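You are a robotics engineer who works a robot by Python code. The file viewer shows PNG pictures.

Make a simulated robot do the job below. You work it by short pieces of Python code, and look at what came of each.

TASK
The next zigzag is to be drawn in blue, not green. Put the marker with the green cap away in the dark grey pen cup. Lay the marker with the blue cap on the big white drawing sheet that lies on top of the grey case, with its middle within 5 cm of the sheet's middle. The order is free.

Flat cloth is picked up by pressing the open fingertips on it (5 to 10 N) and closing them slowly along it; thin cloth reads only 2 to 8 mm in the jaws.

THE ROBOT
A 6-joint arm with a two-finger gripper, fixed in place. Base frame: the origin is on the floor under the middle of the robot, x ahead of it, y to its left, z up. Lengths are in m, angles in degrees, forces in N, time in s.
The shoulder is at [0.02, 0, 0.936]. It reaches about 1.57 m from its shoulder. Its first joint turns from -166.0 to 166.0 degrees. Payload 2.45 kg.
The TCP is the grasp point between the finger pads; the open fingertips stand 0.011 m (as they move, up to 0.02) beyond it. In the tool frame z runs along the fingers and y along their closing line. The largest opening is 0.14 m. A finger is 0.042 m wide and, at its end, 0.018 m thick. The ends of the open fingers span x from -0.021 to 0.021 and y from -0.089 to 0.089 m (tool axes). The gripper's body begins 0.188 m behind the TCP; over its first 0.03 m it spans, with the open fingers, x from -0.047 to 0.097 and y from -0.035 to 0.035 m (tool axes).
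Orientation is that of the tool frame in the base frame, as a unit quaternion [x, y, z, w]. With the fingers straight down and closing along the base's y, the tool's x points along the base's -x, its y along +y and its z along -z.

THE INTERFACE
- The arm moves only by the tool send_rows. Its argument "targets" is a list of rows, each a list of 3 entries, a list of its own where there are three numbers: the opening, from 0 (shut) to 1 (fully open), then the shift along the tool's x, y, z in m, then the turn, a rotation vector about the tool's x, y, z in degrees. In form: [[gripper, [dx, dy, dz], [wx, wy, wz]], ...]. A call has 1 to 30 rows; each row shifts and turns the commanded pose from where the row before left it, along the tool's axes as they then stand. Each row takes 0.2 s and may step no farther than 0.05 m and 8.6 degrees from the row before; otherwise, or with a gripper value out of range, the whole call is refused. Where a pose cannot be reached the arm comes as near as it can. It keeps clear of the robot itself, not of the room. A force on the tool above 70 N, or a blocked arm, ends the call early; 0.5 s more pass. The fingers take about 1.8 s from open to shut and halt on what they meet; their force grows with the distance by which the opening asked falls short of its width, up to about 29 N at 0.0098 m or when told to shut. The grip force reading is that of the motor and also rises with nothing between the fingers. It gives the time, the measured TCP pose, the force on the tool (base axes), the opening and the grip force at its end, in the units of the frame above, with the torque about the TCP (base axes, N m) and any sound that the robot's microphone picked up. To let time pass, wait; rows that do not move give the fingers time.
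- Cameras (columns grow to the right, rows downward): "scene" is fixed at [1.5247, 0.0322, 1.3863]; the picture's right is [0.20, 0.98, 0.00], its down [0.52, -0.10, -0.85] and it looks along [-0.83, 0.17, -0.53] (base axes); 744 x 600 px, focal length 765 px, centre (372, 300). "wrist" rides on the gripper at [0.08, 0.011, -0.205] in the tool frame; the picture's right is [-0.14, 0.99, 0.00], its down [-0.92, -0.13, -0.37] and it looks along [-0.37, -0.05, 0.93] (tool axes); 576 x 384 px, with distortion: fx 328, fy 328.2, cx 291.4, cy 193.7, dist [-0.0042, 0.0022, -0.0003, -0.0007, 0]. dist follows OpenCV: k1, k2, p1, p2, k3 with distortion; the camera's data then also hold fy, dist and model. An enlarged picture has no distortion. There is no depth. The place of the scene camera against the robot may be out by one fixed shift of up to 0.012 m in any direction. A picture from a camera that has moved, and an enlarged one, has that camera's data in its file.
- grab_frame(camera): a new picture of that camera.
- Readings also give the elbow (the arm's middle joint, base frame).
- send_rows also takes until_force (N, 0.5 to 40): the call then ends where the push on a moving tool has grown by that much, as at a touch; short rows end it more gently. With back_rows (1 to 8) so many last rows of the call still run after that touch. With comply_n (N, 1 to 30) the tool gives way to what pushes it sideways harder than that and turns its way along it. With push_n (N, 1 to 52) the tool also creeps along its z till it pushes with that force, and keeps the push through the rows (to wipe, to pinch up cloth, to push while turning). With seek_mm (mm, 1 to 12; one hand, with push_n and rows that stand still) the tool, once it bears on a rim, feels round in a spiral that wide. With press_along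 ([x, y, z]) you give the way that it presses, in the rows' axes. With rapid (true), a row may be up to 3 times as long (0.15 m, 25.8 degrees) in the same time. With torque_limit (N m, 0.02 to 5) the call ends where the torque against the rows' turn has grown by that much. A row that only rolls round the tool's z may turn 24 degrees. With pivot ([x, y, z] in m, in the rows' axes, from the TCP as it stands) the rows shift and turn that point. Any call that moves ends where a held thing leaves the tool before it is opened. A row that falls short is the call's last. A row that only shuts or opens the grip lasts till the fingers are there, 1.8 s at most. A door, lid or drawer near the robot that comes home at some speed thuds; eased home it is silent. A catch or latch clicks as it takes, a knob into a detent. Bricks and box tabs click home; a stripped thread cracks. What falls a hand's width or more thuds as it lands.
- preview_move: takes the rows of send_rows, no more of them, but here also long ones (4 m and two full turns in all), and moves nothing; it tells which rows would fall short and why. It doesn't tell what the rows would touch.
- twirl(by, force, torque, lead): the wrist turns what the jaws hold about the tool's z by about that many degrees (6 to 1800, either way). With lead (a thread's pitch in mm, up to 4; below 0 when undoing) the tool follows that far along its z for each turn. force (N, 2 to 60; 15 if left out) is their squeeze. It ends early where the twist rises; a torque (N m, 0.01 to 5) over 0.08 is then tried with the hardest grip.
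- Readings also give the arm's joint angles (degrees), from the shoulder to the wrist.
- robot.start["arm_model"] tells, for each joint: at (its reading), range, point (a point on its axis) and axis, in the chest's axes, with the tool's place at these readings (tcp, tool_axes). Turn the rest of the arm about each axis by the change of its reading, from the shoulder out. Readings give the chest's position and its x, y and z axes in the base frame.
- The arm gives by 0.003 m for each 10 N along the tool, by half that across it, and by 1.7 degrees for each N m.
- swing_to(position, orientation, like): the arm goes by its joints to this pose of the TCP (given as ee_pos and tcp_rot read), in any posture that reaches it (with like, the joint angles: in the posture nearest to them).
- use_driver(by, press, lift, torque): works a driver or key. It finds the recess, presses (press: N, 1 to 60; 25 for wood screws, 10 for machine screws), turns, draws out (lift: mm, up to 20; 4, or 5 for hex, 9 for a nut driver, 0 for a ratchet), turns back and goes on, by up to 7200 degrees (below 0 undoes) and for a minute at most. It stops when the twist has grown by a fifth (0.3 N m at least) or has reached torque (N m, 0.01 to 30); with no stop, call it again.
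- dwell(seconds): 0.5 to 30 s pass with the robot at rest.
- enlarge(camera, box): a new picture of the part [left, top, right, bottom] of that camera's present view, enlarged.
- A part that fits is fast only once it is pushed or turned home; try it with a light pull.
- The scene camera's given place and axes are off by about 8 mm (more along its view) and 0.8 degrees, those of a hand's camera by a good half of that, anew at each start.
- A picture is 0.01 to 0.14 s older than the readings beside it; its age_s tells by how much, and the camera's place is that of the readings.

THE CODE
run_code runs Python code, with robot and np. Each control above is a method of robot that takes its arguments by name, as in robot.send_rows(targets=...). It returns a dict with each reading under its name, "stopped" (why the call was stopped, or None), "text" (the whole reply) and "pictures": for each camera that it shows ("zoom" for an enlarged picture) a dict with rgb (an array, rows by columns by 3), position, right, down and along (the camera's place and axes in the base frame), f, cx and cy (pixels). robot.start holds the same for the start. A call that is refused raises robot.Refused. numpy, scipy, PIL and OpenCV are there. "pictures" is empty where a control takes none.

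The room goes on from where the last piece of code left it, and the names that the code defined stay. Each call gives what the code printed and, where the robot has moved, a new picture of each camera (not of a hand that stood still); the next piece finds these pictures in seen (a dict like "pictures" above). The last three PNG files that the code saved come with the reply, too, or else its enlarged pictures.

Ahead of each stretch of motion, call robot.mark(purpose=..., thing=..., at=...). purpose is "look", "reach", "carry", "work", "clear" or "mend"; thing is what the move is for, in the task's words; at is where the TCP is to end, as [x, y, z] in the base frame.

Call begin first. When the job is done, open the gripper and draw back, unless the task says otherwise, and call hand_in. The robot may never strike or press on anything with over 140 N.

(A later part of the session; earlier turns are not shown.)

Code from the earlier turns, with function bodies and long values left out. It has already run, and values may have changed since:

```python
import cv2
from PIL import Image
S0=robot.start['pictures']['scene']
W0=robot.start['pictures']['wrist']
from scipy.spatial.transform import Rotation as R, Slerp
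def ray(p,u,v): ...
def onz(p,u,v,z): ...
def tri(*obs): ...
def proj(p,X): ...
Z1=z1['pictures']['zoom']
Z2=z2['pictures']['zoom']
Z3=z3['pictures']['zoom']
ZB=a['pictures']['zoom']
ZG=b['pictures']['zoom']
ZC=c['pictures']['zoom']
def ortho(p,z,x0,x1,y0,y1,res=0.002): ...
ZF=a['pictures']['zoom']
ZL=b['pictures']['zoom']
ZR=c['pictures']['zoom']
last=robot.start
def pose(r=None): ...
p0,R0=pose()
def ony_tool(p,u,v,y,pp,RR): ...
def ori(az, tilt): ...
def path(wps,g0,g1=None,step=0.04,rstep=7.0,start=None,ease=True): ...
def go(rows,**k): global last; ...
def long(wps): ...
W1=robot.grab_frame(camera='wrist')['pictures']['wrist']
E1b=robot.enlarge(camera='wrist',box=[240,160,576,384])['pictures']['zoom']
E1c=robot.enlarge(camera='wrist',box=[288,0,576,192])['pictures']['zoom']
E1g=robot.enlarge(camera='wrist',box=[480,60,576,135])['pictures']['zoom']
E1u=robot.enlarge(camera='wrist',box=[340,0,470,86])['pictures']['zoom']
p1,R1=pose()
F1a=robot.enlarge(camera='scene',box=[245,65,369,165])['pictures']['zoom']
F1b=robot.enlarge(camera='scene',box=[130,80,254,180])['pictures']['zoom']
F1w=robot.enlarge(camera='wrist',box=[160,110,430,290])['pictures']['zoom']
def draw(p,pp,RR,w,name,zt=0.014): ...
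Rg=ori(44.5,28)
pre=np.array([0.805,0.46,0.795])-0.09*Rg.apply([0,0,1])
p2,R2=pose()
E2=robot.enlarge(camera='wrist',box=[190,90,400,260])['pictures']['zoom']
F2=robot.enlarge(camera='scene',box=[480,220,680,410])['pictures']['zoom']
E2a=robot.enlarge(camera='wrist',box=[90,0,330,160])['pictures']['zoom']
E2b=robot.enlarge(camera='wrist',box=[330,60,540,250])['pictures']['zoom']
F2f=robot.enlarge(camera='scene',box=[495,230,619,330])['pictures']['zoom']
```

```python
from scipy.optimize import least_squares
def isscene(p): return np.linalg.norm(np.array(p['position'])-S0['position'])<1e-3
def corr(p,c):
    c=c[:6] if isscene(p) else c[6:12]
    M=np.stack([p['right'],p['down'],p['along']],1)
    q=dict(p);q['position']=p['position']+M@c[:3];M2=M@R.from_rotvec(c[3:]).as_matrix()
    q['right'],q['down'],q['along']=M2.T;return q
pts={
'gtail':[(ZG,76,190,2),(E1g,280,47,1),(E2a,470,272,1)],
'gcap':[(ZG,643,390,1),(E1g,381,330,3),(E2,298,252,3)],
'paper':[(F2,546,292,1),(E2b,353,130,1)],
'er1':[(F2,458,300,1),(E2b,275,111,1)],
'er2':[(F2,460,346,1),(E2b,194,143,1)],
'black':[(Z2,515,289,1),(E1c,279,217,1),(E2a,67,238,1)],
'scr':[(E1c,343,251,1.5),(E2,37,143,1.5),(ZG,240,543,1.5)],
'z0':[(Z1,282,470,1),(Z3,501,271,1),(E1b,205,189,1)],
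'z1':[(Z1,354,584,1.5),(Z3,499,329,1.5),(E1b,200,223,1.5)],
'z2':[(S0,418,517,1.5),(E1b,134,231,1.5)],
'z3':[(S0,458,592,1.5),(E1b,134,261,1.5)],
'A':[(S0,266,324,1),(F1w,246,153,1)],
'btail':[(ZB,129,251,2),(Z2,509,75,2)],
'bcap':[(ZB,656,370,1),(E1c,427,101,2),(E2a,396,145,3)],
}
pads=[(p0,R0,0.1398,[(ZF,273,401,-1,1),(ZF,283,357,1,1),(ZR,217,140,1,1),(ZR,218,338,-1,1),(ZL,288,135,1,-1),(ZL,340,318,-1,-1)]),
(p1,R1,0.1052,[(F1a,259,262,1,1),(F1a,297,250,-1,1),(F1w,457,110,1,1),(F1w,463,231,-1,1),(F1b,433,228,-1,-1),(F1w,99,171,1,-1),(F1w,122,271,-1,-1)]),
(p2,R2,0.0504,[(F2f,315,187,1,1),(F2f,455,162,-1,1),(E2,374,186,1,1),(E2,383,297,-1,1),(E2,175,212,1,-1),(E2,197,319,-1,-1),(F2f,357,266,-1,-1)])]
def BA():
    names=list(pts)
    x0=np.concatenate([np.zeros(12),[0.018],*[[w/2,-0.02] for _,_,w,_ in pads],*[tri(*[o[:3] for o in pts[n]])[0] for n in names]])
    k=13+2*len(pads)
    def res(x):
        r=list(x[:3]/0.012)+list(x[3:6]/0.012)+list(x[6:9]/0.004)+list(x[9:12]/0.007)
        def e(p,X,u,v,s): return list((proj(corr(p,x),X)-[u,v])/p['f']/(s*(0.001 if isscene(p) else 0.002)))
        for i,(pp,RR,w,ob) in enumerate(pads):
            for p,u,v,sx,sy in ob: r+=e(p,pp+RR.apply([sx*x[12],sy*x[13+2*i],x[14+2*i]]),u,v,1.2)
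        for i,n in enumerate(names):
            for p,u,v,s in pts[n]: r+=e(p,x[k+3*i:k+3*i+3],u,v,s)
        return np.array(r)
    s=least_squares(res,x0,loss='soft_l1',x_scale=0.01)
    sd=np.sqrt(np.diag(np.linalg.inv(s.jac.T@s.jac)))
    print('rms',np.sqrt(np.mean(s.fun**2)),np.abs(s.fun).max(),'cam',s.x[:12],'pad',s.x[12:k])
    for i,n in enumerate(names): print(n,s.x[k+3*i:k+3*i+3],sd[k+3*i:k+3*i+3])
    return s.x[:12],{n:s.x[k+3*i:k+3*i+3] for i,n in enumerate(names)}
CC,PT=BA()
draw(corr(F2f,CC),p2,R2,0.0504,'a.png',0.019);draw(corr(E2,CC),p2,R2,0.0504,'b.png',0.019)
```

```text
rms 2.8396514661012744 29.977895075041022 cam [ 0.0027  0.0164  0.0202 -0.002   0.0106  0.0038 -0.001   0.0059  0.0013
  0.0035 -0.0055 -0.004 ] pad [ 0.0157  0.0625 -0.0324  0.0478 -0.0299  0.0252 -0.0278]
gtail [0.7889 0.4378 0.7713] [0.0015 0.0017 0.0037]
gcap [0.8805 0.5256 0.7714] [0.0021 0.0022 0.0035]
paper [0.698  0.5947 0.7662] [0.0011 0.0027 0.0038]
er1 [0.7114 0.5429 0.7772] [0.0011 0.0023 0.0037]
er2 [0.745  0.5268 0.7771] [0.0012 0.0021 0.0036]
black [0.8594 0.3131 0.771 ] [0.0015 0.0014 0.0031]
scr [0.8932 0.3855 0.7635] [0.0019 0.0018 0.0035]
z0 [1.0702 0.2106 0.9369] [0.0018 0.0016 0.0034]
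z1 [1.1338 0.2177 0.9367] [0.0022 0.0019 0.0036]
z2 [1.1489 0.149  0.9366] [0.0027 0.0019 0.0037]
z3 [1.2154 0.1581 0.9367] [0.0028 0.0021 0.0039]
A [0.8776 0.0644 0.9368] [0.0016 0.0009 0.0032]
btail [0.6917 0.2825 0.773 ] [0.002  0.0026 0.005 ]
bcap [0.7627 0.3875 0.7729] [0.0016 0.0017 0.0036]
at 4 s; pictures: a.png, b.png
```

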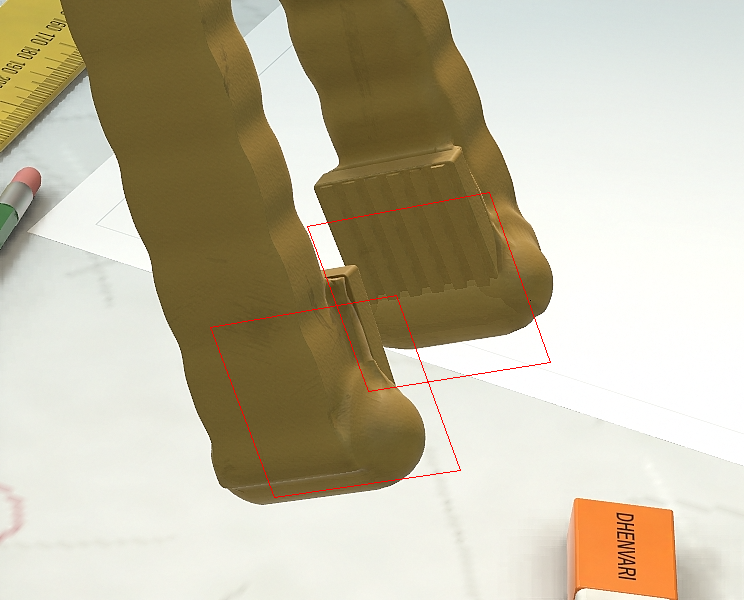

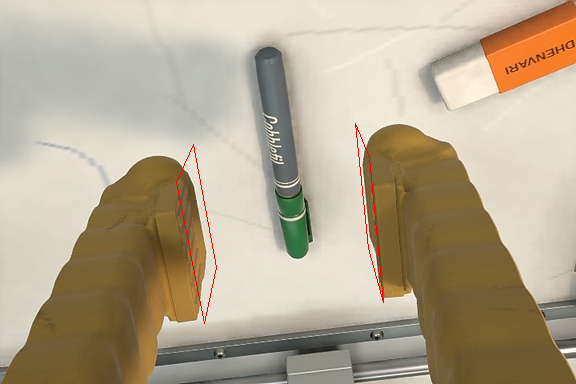

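```python
padp=[0.0157,0.0625,-0.0324,0.0478,-0.0299,0.0252,-0.0278]
for i,(pp,RR,w,ob) in enumerate(pads):
    for p,u,v,sx,sy in ob: print(i,isscene(p),u,v,np.round(proj(corr(p,CC),pp+RR.apply([sx*padp[0],sy*padp[1+2*i],padp[2+2*i]]))-[u,v],1))
for n in pts:
    print(n,[np.round(proj(corr(p,CC),PT[n])-[u,v],1) for p,u,v,s in pts[n]])
```

```text
0 True 273 401 [-0.2  2.3]
0 True 283 357 [-1.3  5.3]
0 False 217 140 [-3.2  2.2]
0 False 218 338 [-1.1  1.6]
0 False 288 135 [-5.4 -0.2]
0 False 340 318 [-5.5  1.3]
1 True 259 262 [-2.  -1.7]
1 True 297 250 [ 7.3 -6.1]
1 False 457 110 [ 1.2 11. ]
1 False 463 231 [ 0.1 -1.7]
1 True 433 228 [ 2.4 -2.6]
1 False 99 171 [-0.2 -4.3]
1 False 122 271 [ 2.2 -1.6]
2 True 315 187 [2.5 1.4]
2 True 455 162 [-1.5  0.3]
2 False 374 186 [ 0.1 -0.5]
2 False 383 297 [1.5 0.5]
2 False 175 212 [ 1.1 -1.4]
2 False 197 319 [0.6 0.6]
2 True 357 266 [ 1.7 -2. ]
gtail [array([ 2.9, -3.2]), array([-1.7, -2.4]), array([0. , 0.6])]
gcap [array([ 0.7, -0.6]), array([-3.3, -4.1]), array([-1.1, -0.4])]
paper [array([ 0., -0.]), array([-0., -0.])]
er1 [array([-0.3,  0.3]), array([0.1, 0.1])]
er2 [array([-0.9,  0.7]), array([0.2, 0.3])]
black [array([-0.1,  0.1]), array([ 0.2, -0.2]), array([-0.1,  0. ])]
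scr [array([ 0.7, -0.3]), array([0.8, 1.6]), array([-196.9,    3.7])]
z0 [array([-0.2,  0. ]), array([-0. ,  0.5]), array([ 0.4, -0.5])]
z1 [array([ 0.2, -0.1]), array([-0. ,  0.1]), array([-0.3, -0.2])]
z2 [array([ 0.1, -0.1]), array([-0.5, -0.1])]
z3 [array([-0.2,  0.1]), array([0.6, 0.1])]
A [array([-0.1,  0. ]), array([0.2, 0. ])]
btail [array([ 2.1, -1.8]), array([-0.6,  0. ])]
bcap [array([ 1.1, -0.5]), array([-0.8, -1.6]), array([-1.3,  0.9])]
at 4 s; pictures: none, as the robot has not moved
```

```python
pts['scr']=pts['scr'][:2]
pads[1]=(p1,R1,0.1052,[o for o in pads[1][3] if (o[1],o[2]) not in [(457,110),(297,250)]])
CC,PT=BA()
C=lambda p:corr(p,CC)
rim=[(Z1,[(34,208),(166,208),(100,173),(100,243)]),(Z2,[(411,165),(535,130),(490,85),(455,212)]),(E1u,[(133,215),(441,132),(325,15),(248,333),(178,86),(394,256)])]
def rr(x): return [np.linalg.norm(onz(C(p),u,v,x[2])[:2]-x[:2])-x[3] for p,l in rim for u,v in l]
s=least_squares(rr,[0.73,0.2,0.86,0.04]);print('cup',s.x,s.fun);cup=s.x
print('inner',[np.linalg.norm(onz(C(E1u),u,v,cup[2])[:2]-cup[:2]) for u,v in [(146,212),(431,135),(320,30),(250,322)]])
for z in (0.771,):
    for p,a,b in [(ZG,(76,190),(643,390)),(E1g,(280,47),(381,330)),(E2,(267,53),(297,252))]:
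        g0=onz(C(p),*a,z);g1=onz(C(p),*b,z+0.001);print(g0,g1,np.linalg.norm(g1-g0),np.degrees(np.arctan2(*(g1-g0)[[1,0]])))
print('dia',49/ZG['f']*((PT['gtail']-C(ZG)['position'])@ZG['along']),28.5/E2['f']*((PT['gtail']-C(E2)['position'])@E2['along']))
zs=PT['z1'][2]
A=PT['A'];B=onz(C(ZC),705,256,zs);Cc=onz(C(E1b),125,333,zs);print(A,B,Cc,np.linalg.norm(B-A),np.linalg.norm(Cc-B),(B-A)@(Cc-B),'mid',(A+Cc)/2)
```

```text
rms 0.521488643826139 1.757313452028272 cam [ 0.0006  0.0122  0.0206 -0.0069  0.0129  0.0028 -0.0009  0.0055  0.0005
  0.002  -0.0065 -0.0049] pad [ 0.0156  0.0626 -0.0323  0.0481 -0.0304  0.0254 -0.0277]
gtail [0.7892 0.4377 0.7708] [0.0015 0.0016 0.0036]
gcap [0.8809 0.5259 0.7715] [0.002  0.0022 0.0035]
paper [0.6981 0.5956 0.7653] [0.0011 0.0028 0.0038]
er1 [0.7115 0.5435 0.7763] [0.0011 0.0024 0.0038]
er2 [0.7452 0.5272 0.7764] [0.0013 0.0021 0.0036]
black [0.8593 0.3125 0.7714] [0.0016 0.0014 0.0031]
scr [0.8935 0.3846 0.7631] [0.0033 0.002  0.0046]
z0 [1.0695 0.2102 0.938 ] [0.0018 0.0016 0.0034]
z1 [1.133  0.2173 0.9379] [0.0022 0.0019 0.0035]
z2 [1.148  0.1485 0.9379] [0.0027 0.0019 0.0036]
z3 [1.2145 0.1575 0.9381] [0.0028 0.0021 0.0038]
A [0.8775 0.0641 0.9373] [0.0016 0.0009 0.0032]
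btail [0.6916 0.2828 0.772 ] [0.0021 0.0026 0.005 ]
bcap [0.763  0.3876 0.7724] [0.0016 0.0016 0.0036]
cup [0.7336 0.211  0.8503 0.0397] [ 0.      0.     -0.0009 -0.0007 -0.0003  0.      0.0003 -0.0004  0.0001
  0.0002 -0.0003  0.0007  0.0009  0.0003]
inner [np.float64(0.03635851535617702), np.float64(0.03736735532761898), np.float64(0.03605166884224612), np.float64(0.0371753688071356)]
[0.7902 0.437  0.771 ] [0.8815 0.5254 0.772 ] 0.12703594334453447 44.08104072549385
[0.7898 0.4385 0.771 ] [0.8818 0.5267 0.772 ] 0.12755398770803625 43.79822001699407
[0.7891 0.4374 0.771 ] [0.8806 0.5254 0.772 ] 0.12694388404578394 43.884758389435504
dia 0.011018538623982563 0.011470476229075448
[0.8775 0.0641 0.9373] [1.1554 0.3944 0.9379] [1.4239 0.1685 0.9379] 0.4315957808483545 0.35084328377971147 2.856173084896698e-05 mid [1.1507 0.1163 0.9376]
at 4 s; pictures: none, as the robot has not moved
```

```python
Rg=ori(44,28);og=np.array([np.cos(np.radians(44)),np.sin(np.radians(44)),0])
G=np.array([0.7893,0.4375,0.799])+0.026*og
robot.mark(purpose='reach',thing='marker with the green cap',at=[float(G[0]),float(G[1]),0.79])
go(path([(G+[-0.006,-0.006,0.025],Rg),(G,Rg)],0.36,0.24,step=0.025))
def lin(d,n,g):
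    pp,RR=pose();v=RR.inv().apply(np.array(d,float))/n
    return [[g,[float(x) for x in v],[0,0,0]] for _ in range(n)]
go(lin([0,0,-0.021],14,0.24),until_force=2.5)
F3=robot.enlarge(camera='scene',box=[530,310,670,410])['pictures']['zoom']
E3=robot.enlarge(camera='wrist',box=[190,120,400,300])['pictures']['zoom']
```

```text
clock: 5.7
ee_pos: [0.8067, 0.4554, 0.7974]
tcp_rot: [-0.367, 0.898, 0.093, 0.225]
wrist_force: [-0.1, 0.1, 0.1]
ft_torque: [0.02, 0.02, 0.02]
grip_width: 0.0337
grip_force: 0.0
joint angles: [-27.1, 32.0, 0.0, 113.3, 47.6, 11.3, -62.4]
elbow: [0.386, 0.1905, 1.5018]
joints allow a turn about the tool's z of: [230.0, -110.0]
chest position: [0.0002, -0.0004, 0.936]
chest axes: [[1.0, 0.0, -0.0001], [0.0, 1.0, -0.0001], [0.0001, 0.0001, 1.0]]
clock: 8.5
ee_pos: [0.8063, 0.4565, 0.7831]
tcp_rot: [-0.367, 0.898, 0.093, 0.225]
wrist_force: [-0.5, -0.5, 1.4]
ft_torque: [-0.06, -0.02, 0.0]
grip_width: 0.0337
grip_force: 0.1
joint angles: [-27.3, 32.9, 0.0, 113.6, 52.1, 10.4, -67.0]
elbow: [0.3937, 0.1904, 1.499]
joints allow a turn about the tool's z of: [240.0, -110.0]
chest position: [0.0002, -0.0004, 0.936]
chest axes: [[1.0, 0.0, -0.0001], [0.0, 1.0, -0.0001], [0.0001, 0.0001, 1.0]]
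stopped in row 12: the force on the tool changed by as much as was asked; the commanded pose now lies on the row's line, as far along as the tool got
at 9 s; pictures: scene, wrist, 036_zoom.png, 037_zoom.png
```

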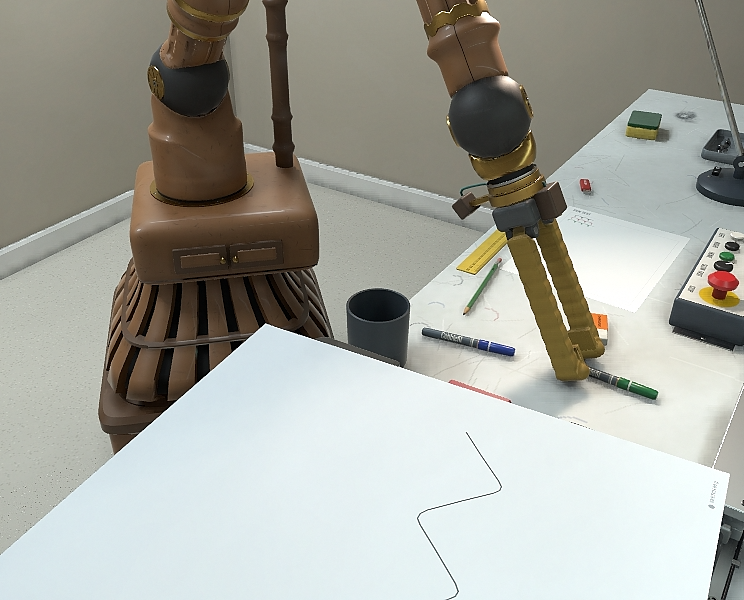

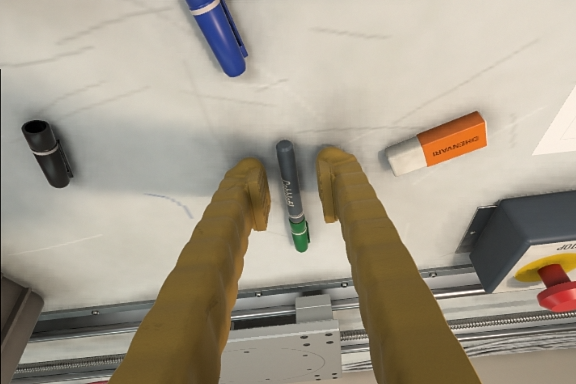

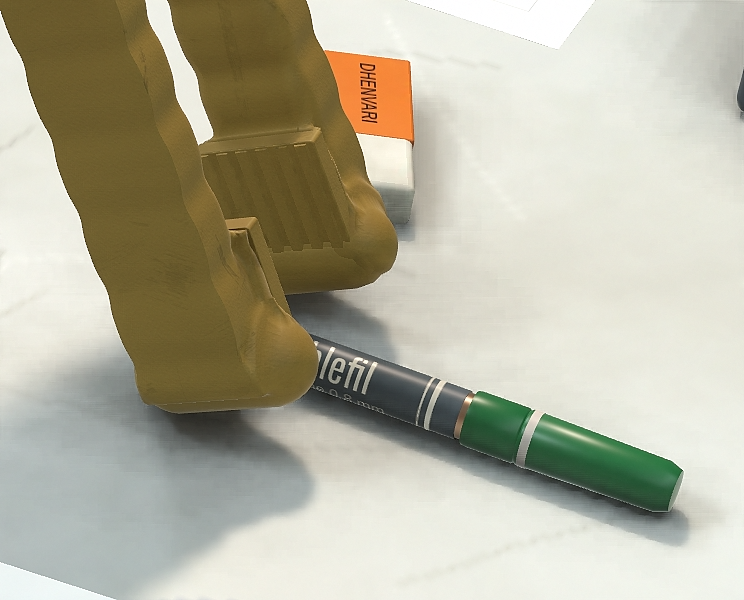

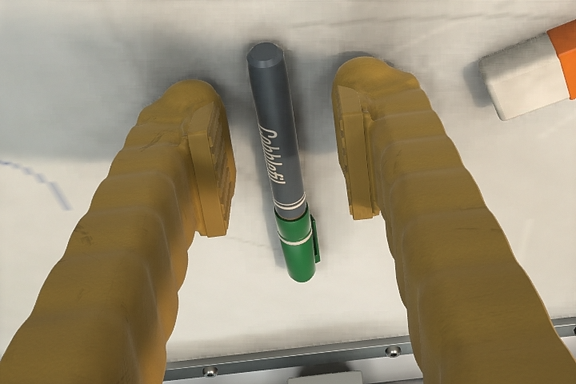

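```python
p3,R3=pose()
print(R3.inv().apply(onz(C(E3),265,52,0.7705)-p3),R3.inv().apply(onz(C(E3),302,275,0.7715)-p3))
print(tri((C(E3),265,52),(C(E2a),470,272),(C(ZG),76,190)))
robot.mark(purpose='reach',thing='marker with the green cap',at=[0.8077,0.455,0.7836])
d=R3.inv().apply([0,0,0.0005])+[0,-0.002,0]
go([[0.2,list(map(float,d)),[0,0,0]],[0,[0,0,0],[0,0,0]],[0,[0,0,0],[0,0,0]]])
F4=robot.enlarge(camera='scene',box=[530,310,670,410])['pictures']['zoom']
E4=robot.enlarge(camera='wrist',box=[190,120,400,300])['pictures']['zoom']
```

```text
[ 0.0292 -0.0036 -0.0014] [-0.0837 -0.0053  0.058 ]
(array([0.7897, 0.4368, 0.7704]), [0.0014, 0.001, 0.0004])
clock: 10.0
ee_pos: [0.8072, 0.455, 0.7849]
tcp_rot: [-0.364, 0.899, 0.092, 0.225]
wrist_force: [0.6, 0.8, 0.4]
mean force: [0.04, -0.3, 0.41]
ft_torque: [-0.04, 0.01, 0.0]
grip_width: 0.0103
grip_force: 28.9
joint angles: [-27.3, 32.8, 0.0, 113.6, 51.4, 10.2, -65.8]
elbow: [0.3927, 0.1906, 1.5002]
joints allow a turn about the tool's z of: [240.0, -110.0]
chest position: [0.0002, -0.0004, 0.936]
chest axes: [[1.0, 0.0, -0.0001], [0.0, 1.0, -0.0001], [0.0001, 0.0001, 1.0]]
at 10 s; pictures: scene, wrist, 040_zoom.png, 041_zoom.png
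```

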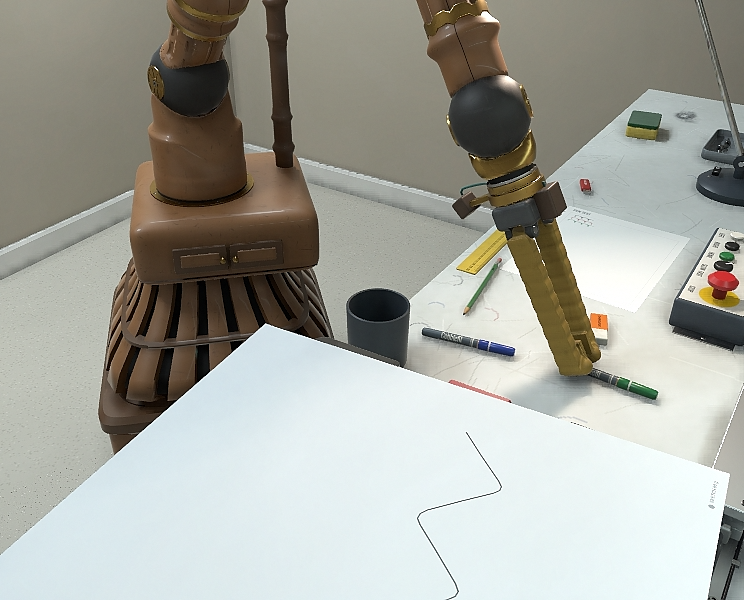

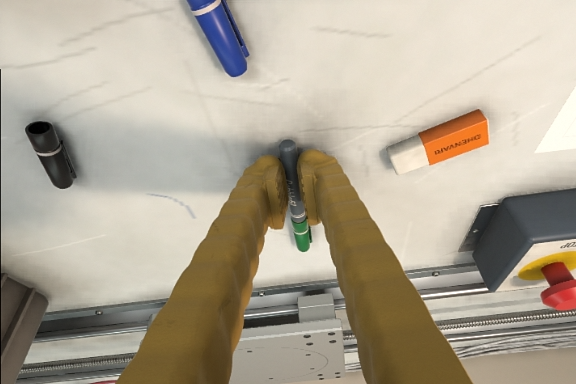

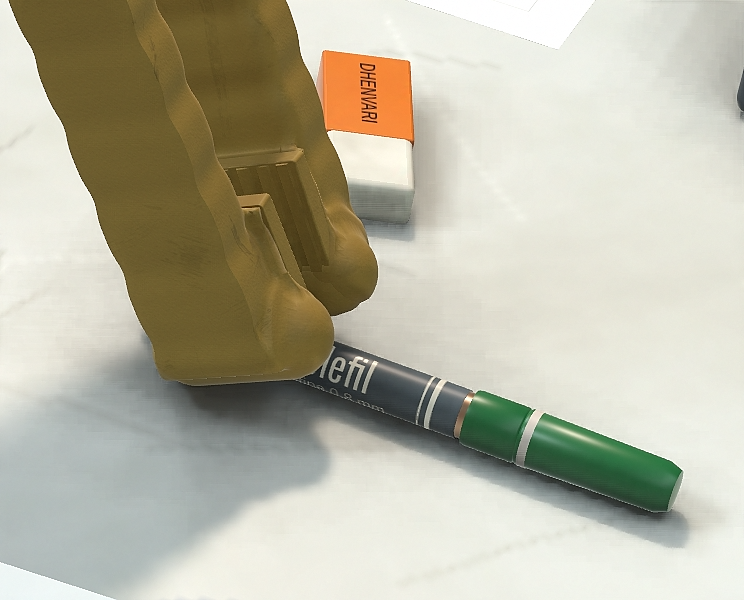

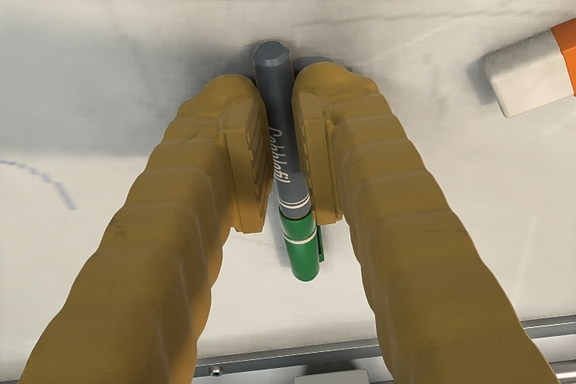

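```python
p4,R4=pose()
mt=R4.inv().apply(onz(C(E4),270,50,0.7705)-p4);mc=R4.inv().apply(onz(C(F4),677,490,0.7715)-p4);print(mt,mc,np.linalg.norm(mc-mt))
robot.mark(purpose='carry',thing='marker with the green cap',at=[0.735,0.212,0.875])
go(path([(p4+[0,0,0.02],R4),(p4+[-0.008,-0.015,0.065],ori(44,21))],0,step=0.02,rstep=4))
F5=robot.enlarge(camera='scene',box=[500,270,680,410])['pictures']['zoom']
E5=robot.enlarge(camera='wrist',box=[190,120,400,300])['pictures']['zoom']
```

```text
[0.0284 0.     0.0011] [-0.0839 -0.0006  0.06  ] 0.12677105849137937
clock: 11.3
ee_pos: [0.7982, 0.4424, 0.8493]
tcp_rot: [-0.371, 0.911, 0.067, 0.169]
wrist_force: [1.1, 0.5, -1.0]
ft_torque: [-0.05, -0.02, 0.0]
grip_width: 0.0096
grip_force: 28.3
joint angles: [-27.5, 29.0, 0.0, 108.9, 15.2, 22.7, -30.0]
elbow: [0.3562, 0.1749, 1.5247]
joints allow a turn about the tool's z of: [200.0, -140.0]
chest position: [0.0002, -0.0004, 0.936]
chest axes: [[1.0, 0.0, -0.0001], [0.0, 1.0, -0.0001], [0.0001, 0.0001, 1.0]]
at 11 s; pictures: scene, wrist, 044_zoom.png, 045_zoom.png
```

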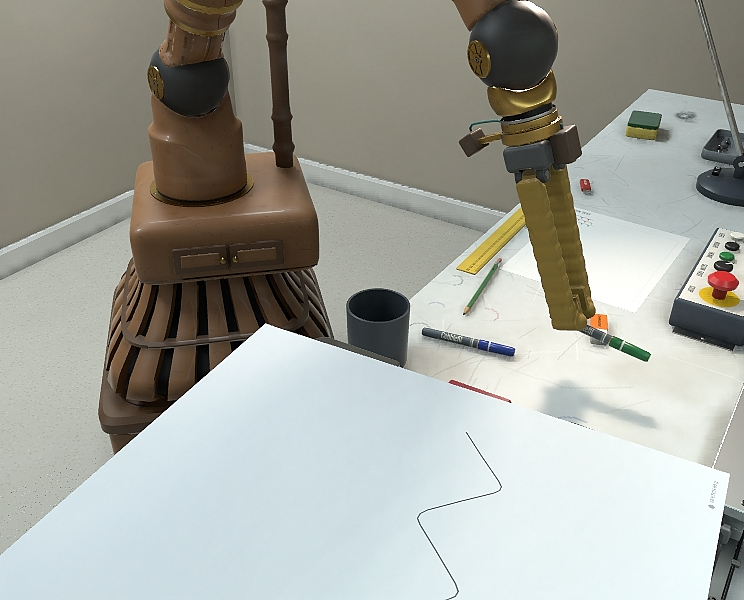

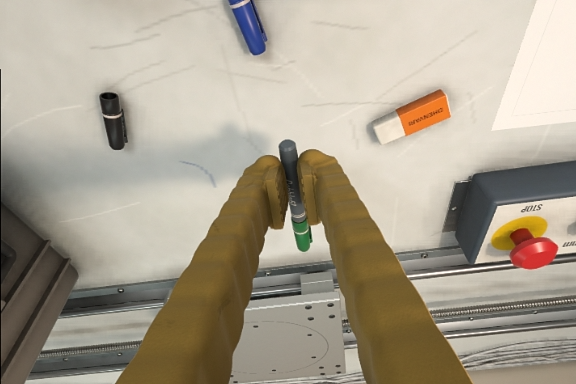

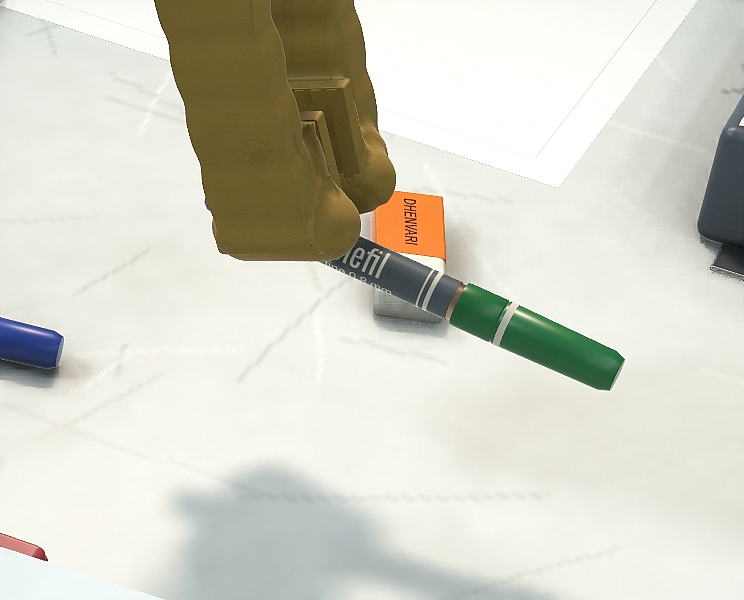

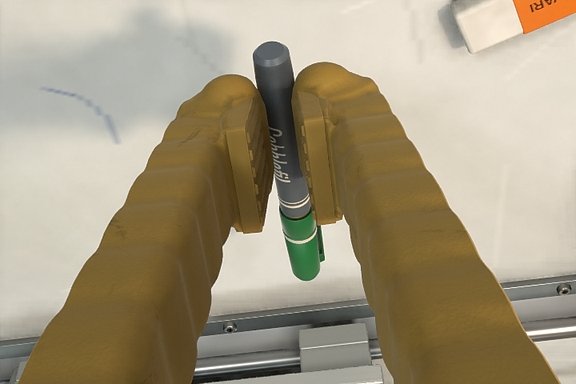

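```python
Rc=ori(44,-36)
cc=np.array([cup[0],cup[1],0])
preC=cc-0.004*og+[0,0,0.872]-Rc.apply(mc)
endC=cc+0.021*og+[0,0,0.778]-Rc.apply(mc)
print(preC,endC)
rows=path([((0.74,0.285,0.978),ori(44,-17)),(preC,Rc)],0,step=0.035,rstep=6)
pp,RR=pose()
for g,d,w in rows:
    pp=pp+RR.apply(d);RR=RR*R.from_rotvec(np.radians(w));c_=pp+RR.apply(mc);print(pp,c_,round(np.linalg.norm(c_[:2]-cup[:2]),3))
t=robot.preview_move(targets=rows)['text'];print(t)
if 'every row' in t:
    robot.mark(purpose='carry',thing='marker with the green cap',at=[float(x) for x in endC])
    go(rows)
    F6=robot.enlarge(camera='scene',box=[280,170,480,370])['pictures']['zoom']
    E6=robot.enlarge(camera='wrist',box=[190,120,400,330])['pictures']['zoom']
```

```text
[0.7069 0.186  0.9699] [0.7249 0.2034 0.8759]
[0.794  0.4319 0.8666] [0.8648 0.5001 0.8353] 0.317
[0.7859 0.4111 0.8967] [0.8542 0.4767 0.856 ] 0.292
[0.776  0.385  0.9273] [0.8406 0.4469 0.8759] 0.259
[0.7658 0.3574 0.9515] [0.8257 0.4146 0.8902] 0.223
[0.7554 0.3284 0.9685] [0.8098 0.3803 0.898 ] 0.186
[0.7447 0.2983 0.9771] [0.793  0.3441 0.8984] 0.146
[0.7337 0.2669 0.9779] [0.7752 0.3061 0.8921] 0.104
[0.7223 0.2329 0.9767] [0.7564 0.265  0.8848] 0.059
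[0.7123 0.2025 0.9731] [0.7397 0.2282 0.8771] 0.018
[0.7069 0.186  0.9699] [0.7307 0.2082 0.872 ] 0.004
every row is in reach
clock: 13.8
ee_pos: [0.7077, 0.1843, 0.9701]
tcp_rot: [-0.354, 0.883, -0.115, -0.287]
wrist_force: [0.7, -0.4, 0.2]
ft_torque: [0.01, -0.01, 0.01]
grip_width: 0.0096
grip_force: 29.0
joint angles: [-20.9, 31.5, 0.0, 93.9, -13.2, 88.5, -18.5]
elbow: [0.3968, 0.1459, 1.5089]
joints allow a turn about the tool's z of: [190.0, -150.0]
chest position: [0.0002, -0.0004, 0.936]
chest axes: [[1.0, 0.0, -0.0001], [0.0, 1.0, -0.0001], [0.0001, 0.0001, 1.0]]
at 14 s; pictures: scene, wrist, 049_zoom.png, 050_zoom.png
```

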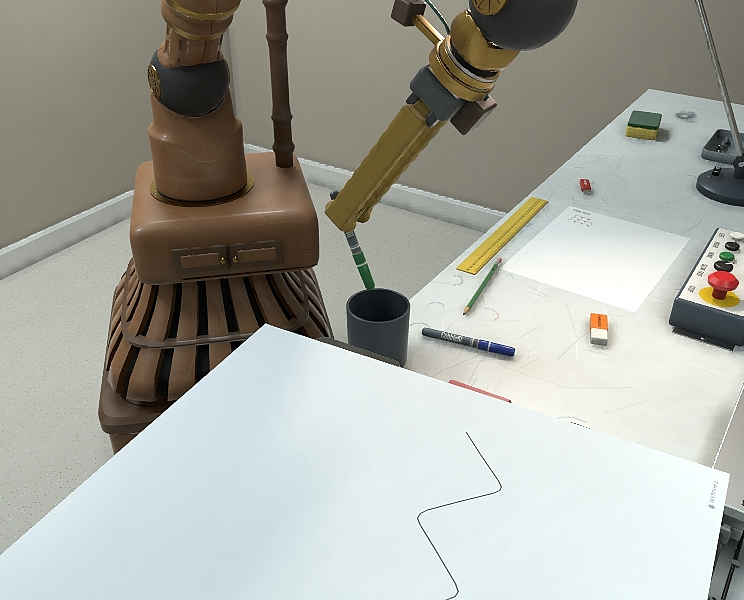

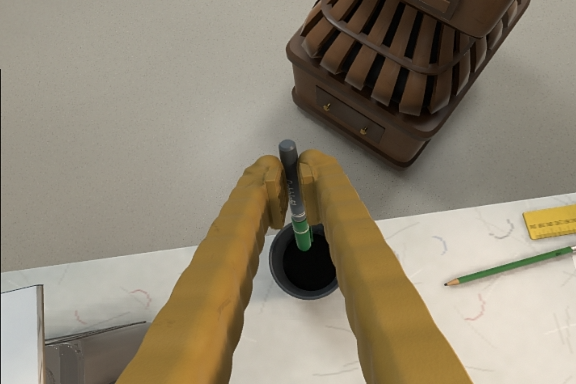

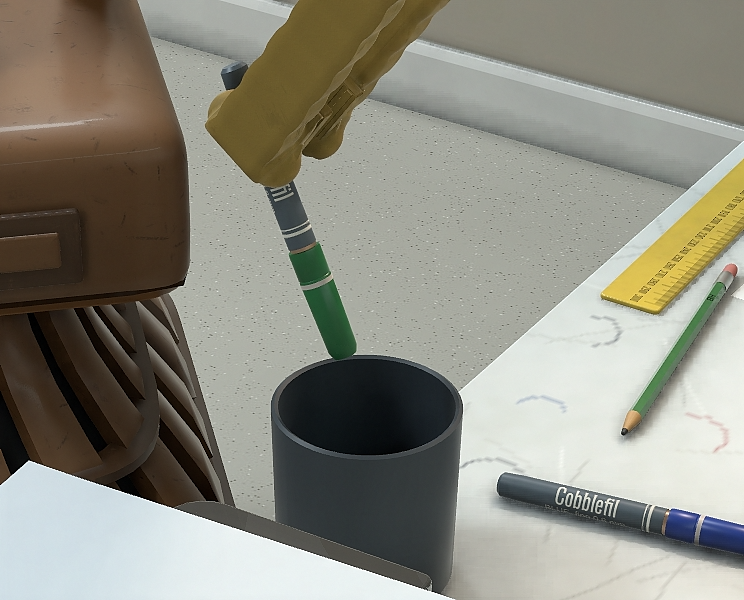

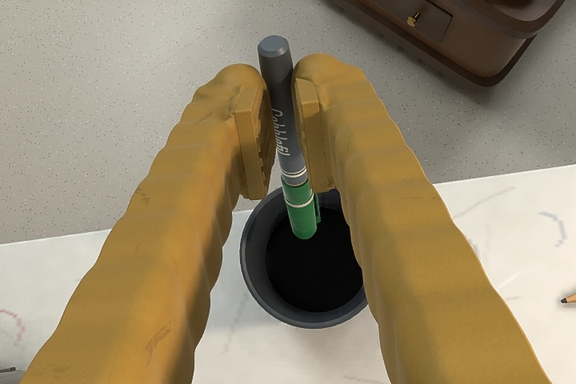

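```python
p6,R6=pose()
rim2=[(F6,[(271,406),(464,404),(367,355),(367,456)]),(E6,[(240,256),(312,328),(260,305),(262,205),(362,309)])]
s=least_squares(lambda x:[np.linalg.norm(onz(C(p),u,v,x[2])[:2]-x[:2])-x[3] for p,l in rim2 for u,v in l],cup);print('cup',s.x,s.fun)
X,e=tri((C(F6),344,353),(C(E6),305,231));print(X,e,p6+R6.apply(mc))
if np.linalg.norm(s.x[:3]-cup[:3])<0.004 and np.linalg.norm(X-p6-R6.apply(mc))<0.005:
    go(path([(endC+[0,0,0.008]-0.002*og,Rc)],0,step=0.022))
    go(lin(endC-pose()[0],4,0),until_force=2.5)
    F7=robot.enlarge(camera='scene',box=[300,220,460,370])['pictures']['zoom']
    E7=robot.enlarge(camera='wrist',box=[190,110,400,300])['pictures']['zoom']
```

```text
cup [0.7373 0.2128 0.8527 0.039 ] [ 0.0032 -0.0016 -0.0002 -0.0007 -0.0004  0.0009  0.0004 -0.0026  0.0011]
[0.7313 0.2039 0.8746] [0.0022, 0.0022] [0.7316 0.2064 0.8722]
at 14 s; pictures: none, as the robot has not moved
```

```python
for p,l in rim2+rim:
    s=least_squares(lambda x:[np.linalg.norm(onz(C(p),u,v,cup[2])[:2]-x[:2])-x[2] for u,v in l],cup[[0,1,3]]);print(isscene(p),s.x,s.fun)
for p,(pp,RR) in [(W0,(p0,R0)),(W1,(p1,R1)),(E1u,(p1,R1)),(E2,(p2,R2)),(E3,(p3,R3)),(E4,(p4,R4)),(E6,(p6,R6)),(seen['wrist'],(p6,R6))]:
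    print(RR.inv().apply(p['position']-pp),RR.inv().apply(p['along']),RR.inv().apply(p['right']),p.get('age_s'))
E6b=robot.enlarge(camera='wrist',box=[190,120,400,330])['pictures']['zoom']
print(R6.inv().apply(E6b['position']-p6),R6.inv().apply(E6b['along']))
def circ(p,name):
    im=np.ascontiguousarray(p['rgb']).copy();t=np.linspace(0,2*np.pi,40)
    for q in proj(C(p),cup[:3]+cup[3]*np.stack([np.cos(t),np.sin(t),0*t],1)): cv2.circle(im,tuple(int(round(a)) for a in q),1,(255,0,0),-1)
    Image.fromarray(im).save(name)
circ(E6b,'a.png');circ(F6,'b.png')
```

```text
True [0.7331 0.2113 0.0393] [ 0.0007  0.0007 -0.0007 -0.0007]
False [0.7388 0.214  0.0385] [ 0.0005 -0.0004 -0.0001 -0.0003  0.0003]
True [0.7337 0.211  0.0393] [ 0.0004  0.0004 -0.0004 -0.0004]
False [0.7333 0.2111 0.0396] [-0.0001 -0.0001  0.0001  0.0001]
False [0.7339 0.2108 0.04  ] [-0.0004  0.0001 -0.0004  0.0001  0.0006 -0.    ]
[ 0.0807  0.0134 -0.204 ] [-0.3643 -0.0516  0.9299] [-0.1369  0.9906  0.0013] 0.024
[ 0.0799  0.0121 -0.2035] [-0.3668 -0.0511  0.929 ] [-0.137   0.9906  0.0003] 0.015
[ 0.0799  0.0121 -0.2035] [-0.3668 -0.0511  0.929 ] [-0.137   0.9906  0.0003] 0.015
[ 0.0804  0.0121 -0.2039] [-0.365  -0.0492  0.9297] [-0.1359  0.9907 -0.001 ] 0.035
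[ 0.0803  0.0104 -0.2047] [-0.3652 -0.0509  0.9295] [-0.1368  0.9906  0.0005] 0.045
[ 0.0801  0.0126 -0.2042] [-0.3674 -0.0509  0.9287] [-0.1381  0.9904 -0.0004] 0.041
[ 0.0797  0.0118 -0.2052] [-0.3655 -0.0505  0.9294] [-0.1371  0.9905 -0.    ] 0.016
[ 0.0797  0.0118 -0.2052] [-0.3655 -0.0505  0.9294] [-0.1371  0.9905 -0.    ] 0.016
[ 0.0797  0.0118 -0.2052] [-0.3655 -0.0505  0.9294]
at 14 s; pictures: a.png, b.png
```

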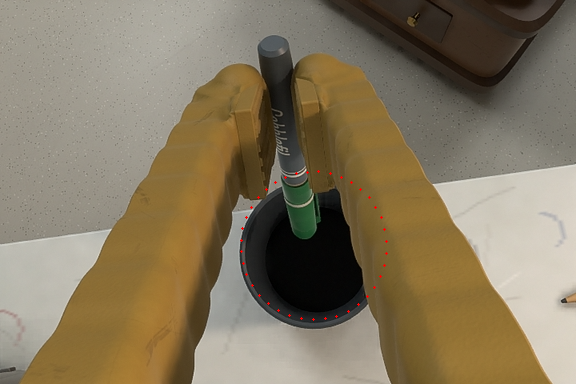

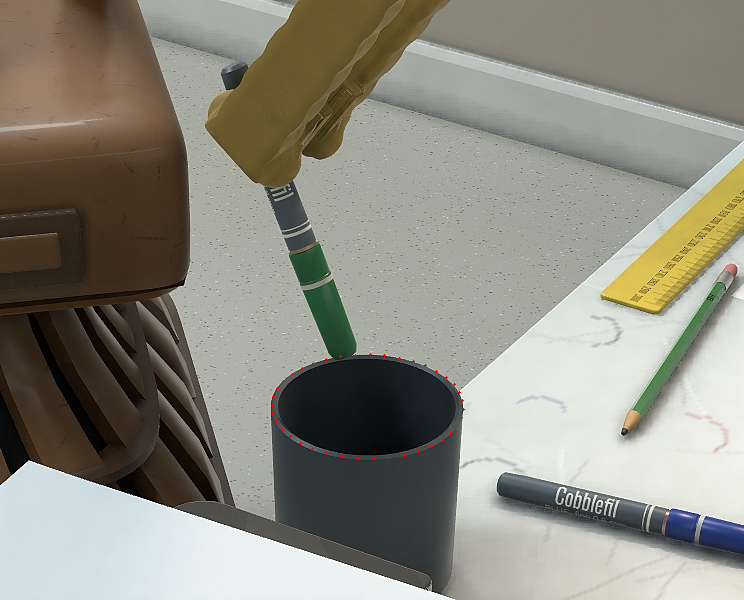

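```python
cc=np.array([0.7365,0.2127,0])
endC=cc+0.020*og+[0,0,0.776]-Rc.apply(mc)
robot.mark(purpose='carry',thing='marker with the green cap',at=[float(x) for x in endC])
go(path([(endC+[0,0,0.010]-0.002*og,Rc)],0,step=0.022))
go(lin(endC-pose()[0],4,0),until_force=2.5)
F7=robot.enlarge(camera='scene',box=[300,220,460,370])['pictures']['zoom']
E7=robot.enlarge(camera='wrist',box=[190,110,400,300])['pictures']['zoom']
```

```text
clock: 15.1
ee_pos: [0.7259, 0.2039, 0.883]
tcp_rot: [-0.358, 0.881, -0.113, -0.288]
wrist_force: [0.1, 0.9, 0.0]
ft_torque: [-0.02, -0.01, -0.01]
grip_width: 0.0096
grip_force: 28.6
joint angles: [-21.6, 36.9, 0.0, 94.0, -12.9, 83.1, -17.2]
elbow: [0.4474, 0.1703, 1.4678]
joints allow a turn about the tool's z of: [190.0, -150.0]
chest position: [0.0002, -0.0004, 0.936]
chest axes: [[1.0, 0.0, -0.0001], [0.0, 1.0, -0.0001], [0.0001, 0.0001, 1.0]]
clock: 16.2
ee_pos: [0.7276, 0.203, 0.8737]
tcp_rot: [-0.358, 0.881, -0.113, -0.286]
wrist_force: [1.0, -0.2, -0.3]
ft_torque: [-0.05, 0.03, 0.01]
grip_width: 0.0096
grip_force: 28.9
joint angles: [-21.6, 37.4, 0.0, 94.2, -12.9, 82.4, -17.1]
elbow: [0.4515, 0.1717, 1.4633]
joints allow a turn about the tool's z of: [190.0, -150.0]
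chest position: [0.0002, -0.0004, 0.936]
chest axes: [[1.0, 0.0, -0.0001], [0.0, 1.0, -0.0001], [0.0001, 0.0001, 1.0]]
at 16 s; pictures: scene, wrist, 055_zoom.png, 056_zoom.png
```

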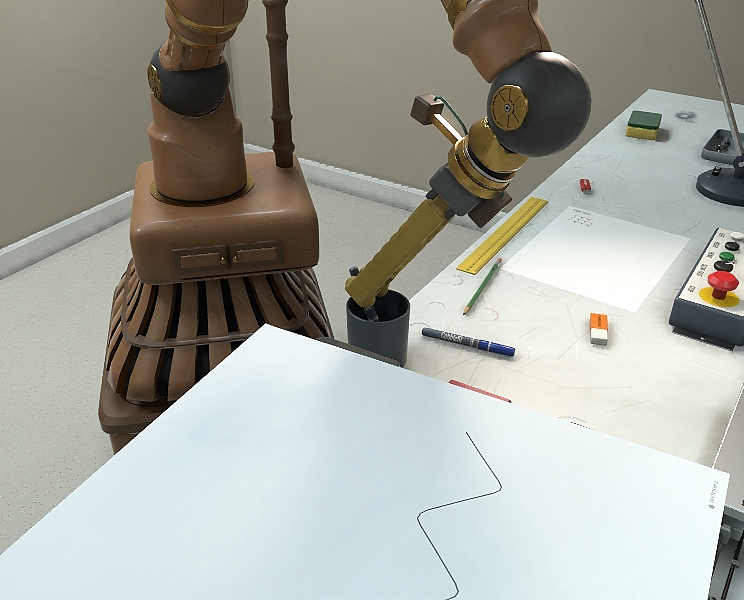

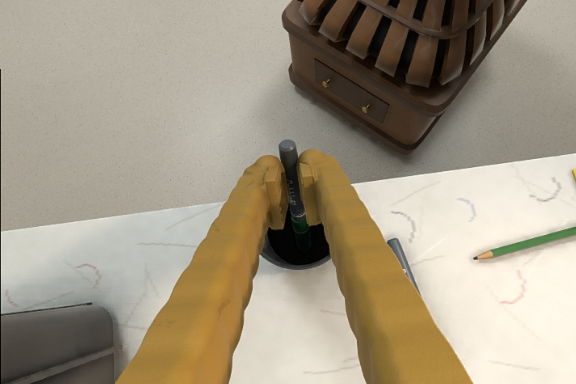

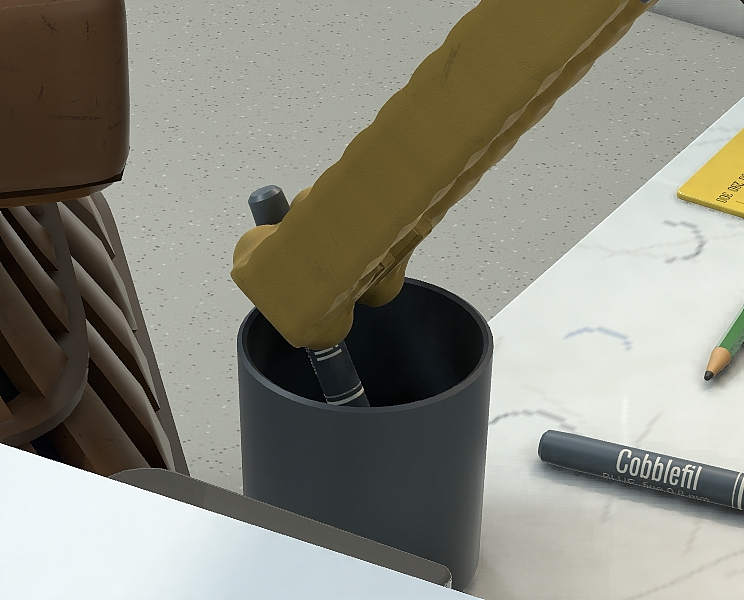

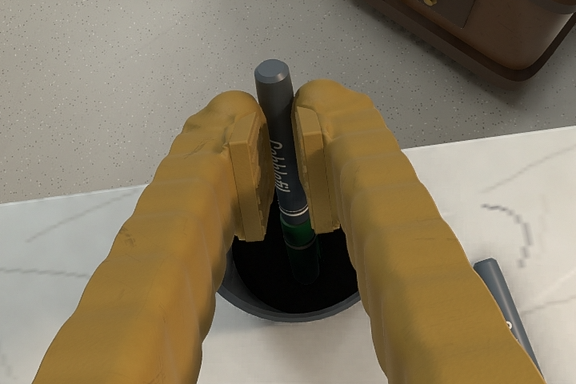

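```python
p7,R7=pose()
back=p7+R7.apply([0,0,-0.04])+[0,0,0.003]
robot.mark(purpose='clear',thing='marker with the green cap',at=[float(x) for x in back])
go([[0.15,[0,0,0],[0,0,0]],[0.15,[0,0,0],[0,0,0]]]+path([(back,R7)],0.15,0.2,step=0.015))
F8=robot.enlarge(camera='scene',box=[300,220,460,370])['pictures']['zoom']
Rb=ori(55.7,0);ob=np.array([np.cos(np.radians(55.7)),np.sin(np.radians(55.7)),0])
Gb=np.array([0.6916,0.2828,0.782])+0.053*ob
if last['stopped'] is None:
    robot.mark(purpose='reach',thing='marker with the blue cap',at=[float(x) for x in Gb])
    go(path([((0.726,0.312,0.875),ori(54,-6)),(Gb+[0,0,0.04],Rb)],0.2,0.26,step=0.03,rstep=6.5))
    F9=robot.enlarge(camera='scene',box=[330,240,540,380])['pictures']['zoom']
    E9=robot.enlarge(camera='wrist',box=[170,40,420,260])['pictures']['zoom']
```

```text
clock: 18.0
ee_pos: [0.7443, 0.2211, 0.9102]
tcp_rot: [-0.359, 0.881, -0.114, -0.286]
wrist_force: [0.1, 0.4, 0.4]
ft_torque: [-0.01, -0.02, 0.01]
grip_width: 0.0278
grip_force: 0.0
joint angles: [-22.2, 37.2, 0.0, 90.1, -12.5, 86.7, -17.6]
elbow: [0.4476, 0.1755, 1.4654]
joints allow a turn about the tool's z of: [190.0, -150.0]
chest position: [0.0002, -0.0004, 0.936]
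chest axes: [[1.0, 0.0, -0.0001], [0.0, 1.0, -0.0001], [0.0001, 0.0001, 1.0]]
clock: 20.0
ee_pos: [0.7224, 0.3285, 0.8203]
tcp_rot: [-0.465, 0.885, -0.001, -0.002]
wrist_force: [-0.7, 0.5, 0.9]
ft_torque: [-0.01, 0.04, -0.04]
grip_width: 0.0369
grip_force: 0.1
joint angles: [-25.0, 28.8, 0.0, 110.3, -0.2, 41.1, -30.3]
elbow: [0.3669, 0.1586, 1.5258]
joints allow a turn about the tool's z of: [200.0, -140.0]
chest position: [0.0002, -0.0004, 0.936]
chest axes: [[1.0, 0.0, -0.0001], [0.0, 1.0, -0.0001], [0.0001, 0.0001, 1.0]]
at 20 s; pictures: scene, wrist, 059_zoom.png, 061_zoom.png, 062_zoom.png
```

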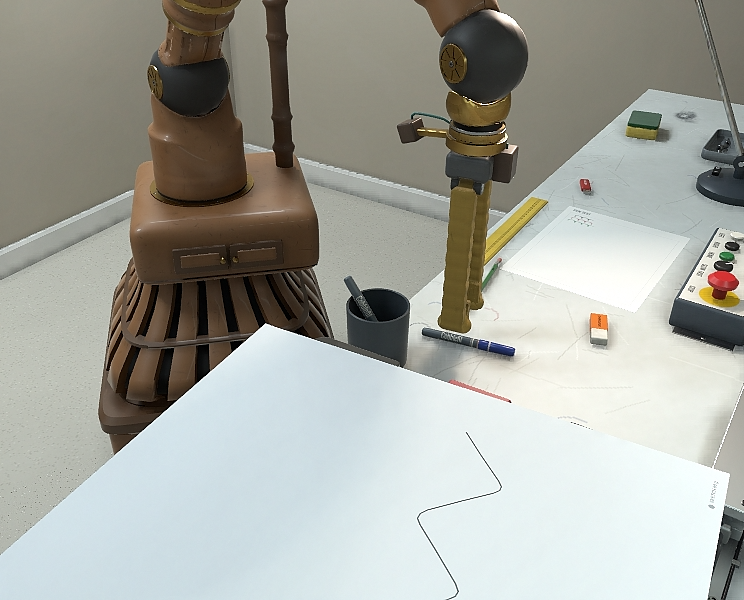

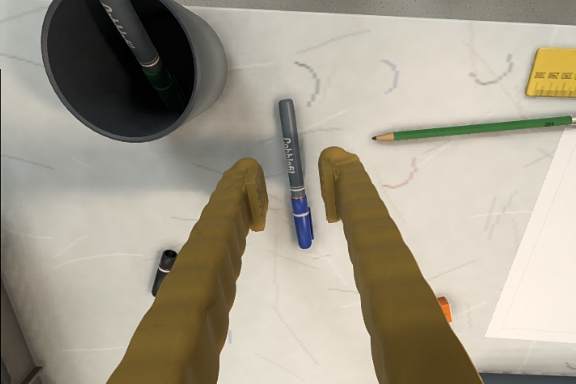

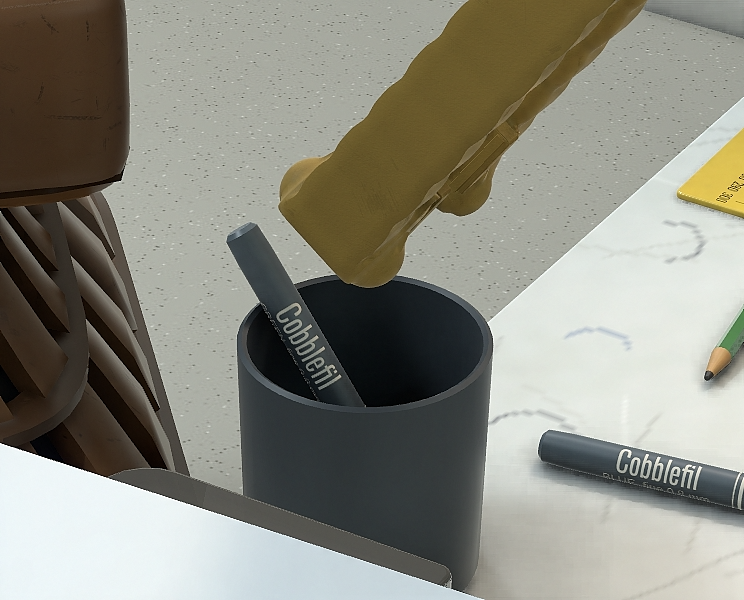

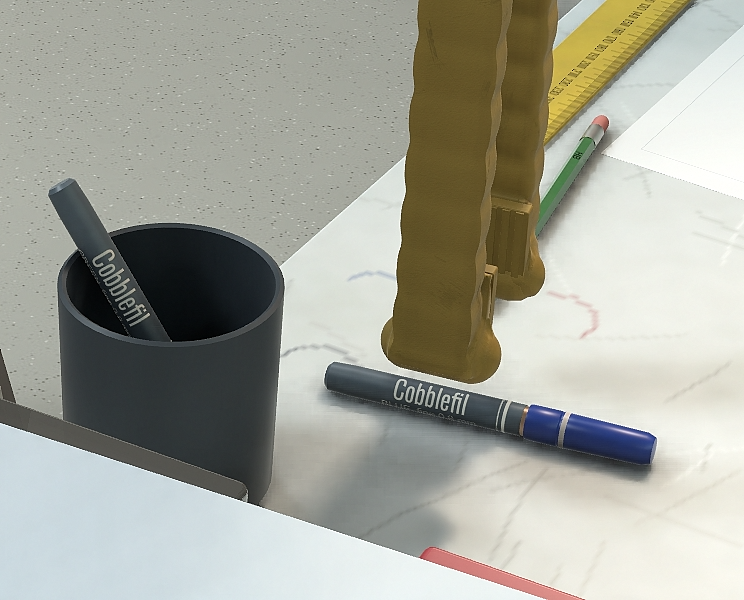

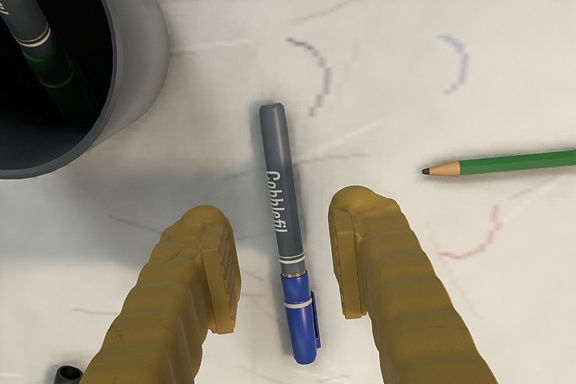

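```python
p9,R9=pose()
bt=onz(C(E9),271,105,0.7705);br=onz(C(E9),294,273,0.7705);bc=onz(C(E9),306,360,0.7715)
print(bt,br,bc,np.linalg.norm(bc-bt),[R9.inv().apply(x-p9) for x in (bt,br,bc)])
az=np.degrees(np.arctan2(*(bc-bt)[[1,0]]));print(az)
ob=np.array([np.cos(np.radians(az)),np.sin(np.radians(az)),0]);Rb=ori(az,0)
Gb=br-0.023*ob;Gb[2]=0.789
robot.mark(purpose='reach',thing='marker with the blue cap',at=[float(Gb[0]),float(Gb[1]),0.78])
go(path([(Gb,Rb)],0.26,0.24,step=0.014))
go(lin([0,0,-0.015],10,0.24),until_force=2.5)
E10=robot.enlarge(camera='wrist',box=[170,60,420,300])['pictures']['zoom']
```

```text
[0.6934 0.2848 0.7705] [0.7387 0.3502 0.7705] [0.7661 0.3899 0.7715] 0.12774518885985037 [array([ 0.0522, -0.0009,  0.05  ]), array([-0.0274, -0.0011,  0.0497]), array([-0.0756, -0.0012,  0.0485])]
55.328100241089196
clock: 21.1
ee_pos: [0.7245, 0.3275, 0.7903]
tcp_rot: [-0.465, 0.885, -0.004, 0.0]
wrist_force: [0.4, -0.5, 0.7]
ft_torque: [0.0, -0.02, -0.01]
grip_width: 0.0339
grip_force: 0.1
joint angles: [-25.1, 30.8, 0.0, 111.1, -0.6, 38.1, -29.8]
elbow: [0.382, 0.1711, 1.5107]
joints allow a turn about the tool's z of: [200.0, -140.0]
chest position: [0.0002, -0.0004, 0.936]
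chest axes: [[1.0, 0.0, -0.0001], [0.0, 1.0, -0.0001], [0.0001, 0.0001, 1.0]]
clock: 23.3
ee_pos: [0.7253, 0.3269, 0.7796]
tcp_rot: [-0.465, 0.885, -0.004, 0.0]
wrist_force: [-0.1, 0.1, 1.9]
ft_torque: [0.05, 0.05, 0.0]
grip_width: 0.0339
grip_force: 0.1
joint angles: [-25.0, 31.3, 0.0, 111.4, -0.6, 37.1, -29.9]
elbow: [0.3865, 0.174, 1.506]
joints allow a turn about the tool's z of: [200.0, -140.0]
chest position: [0.0002, -0.0004, 0.936]
chest axes: [[1.0, 0.0, -0.0001], [0.0, 1.0, -0.0001], [0.0001, 0.0001, 1.0]]
stopped in row 8: the force on the tool changed by as much as was asked; the commanded pose now lies on the row's line, as far along as the tool got
at 23 s; pictures: scene, wrist, 066_zoom.png
```

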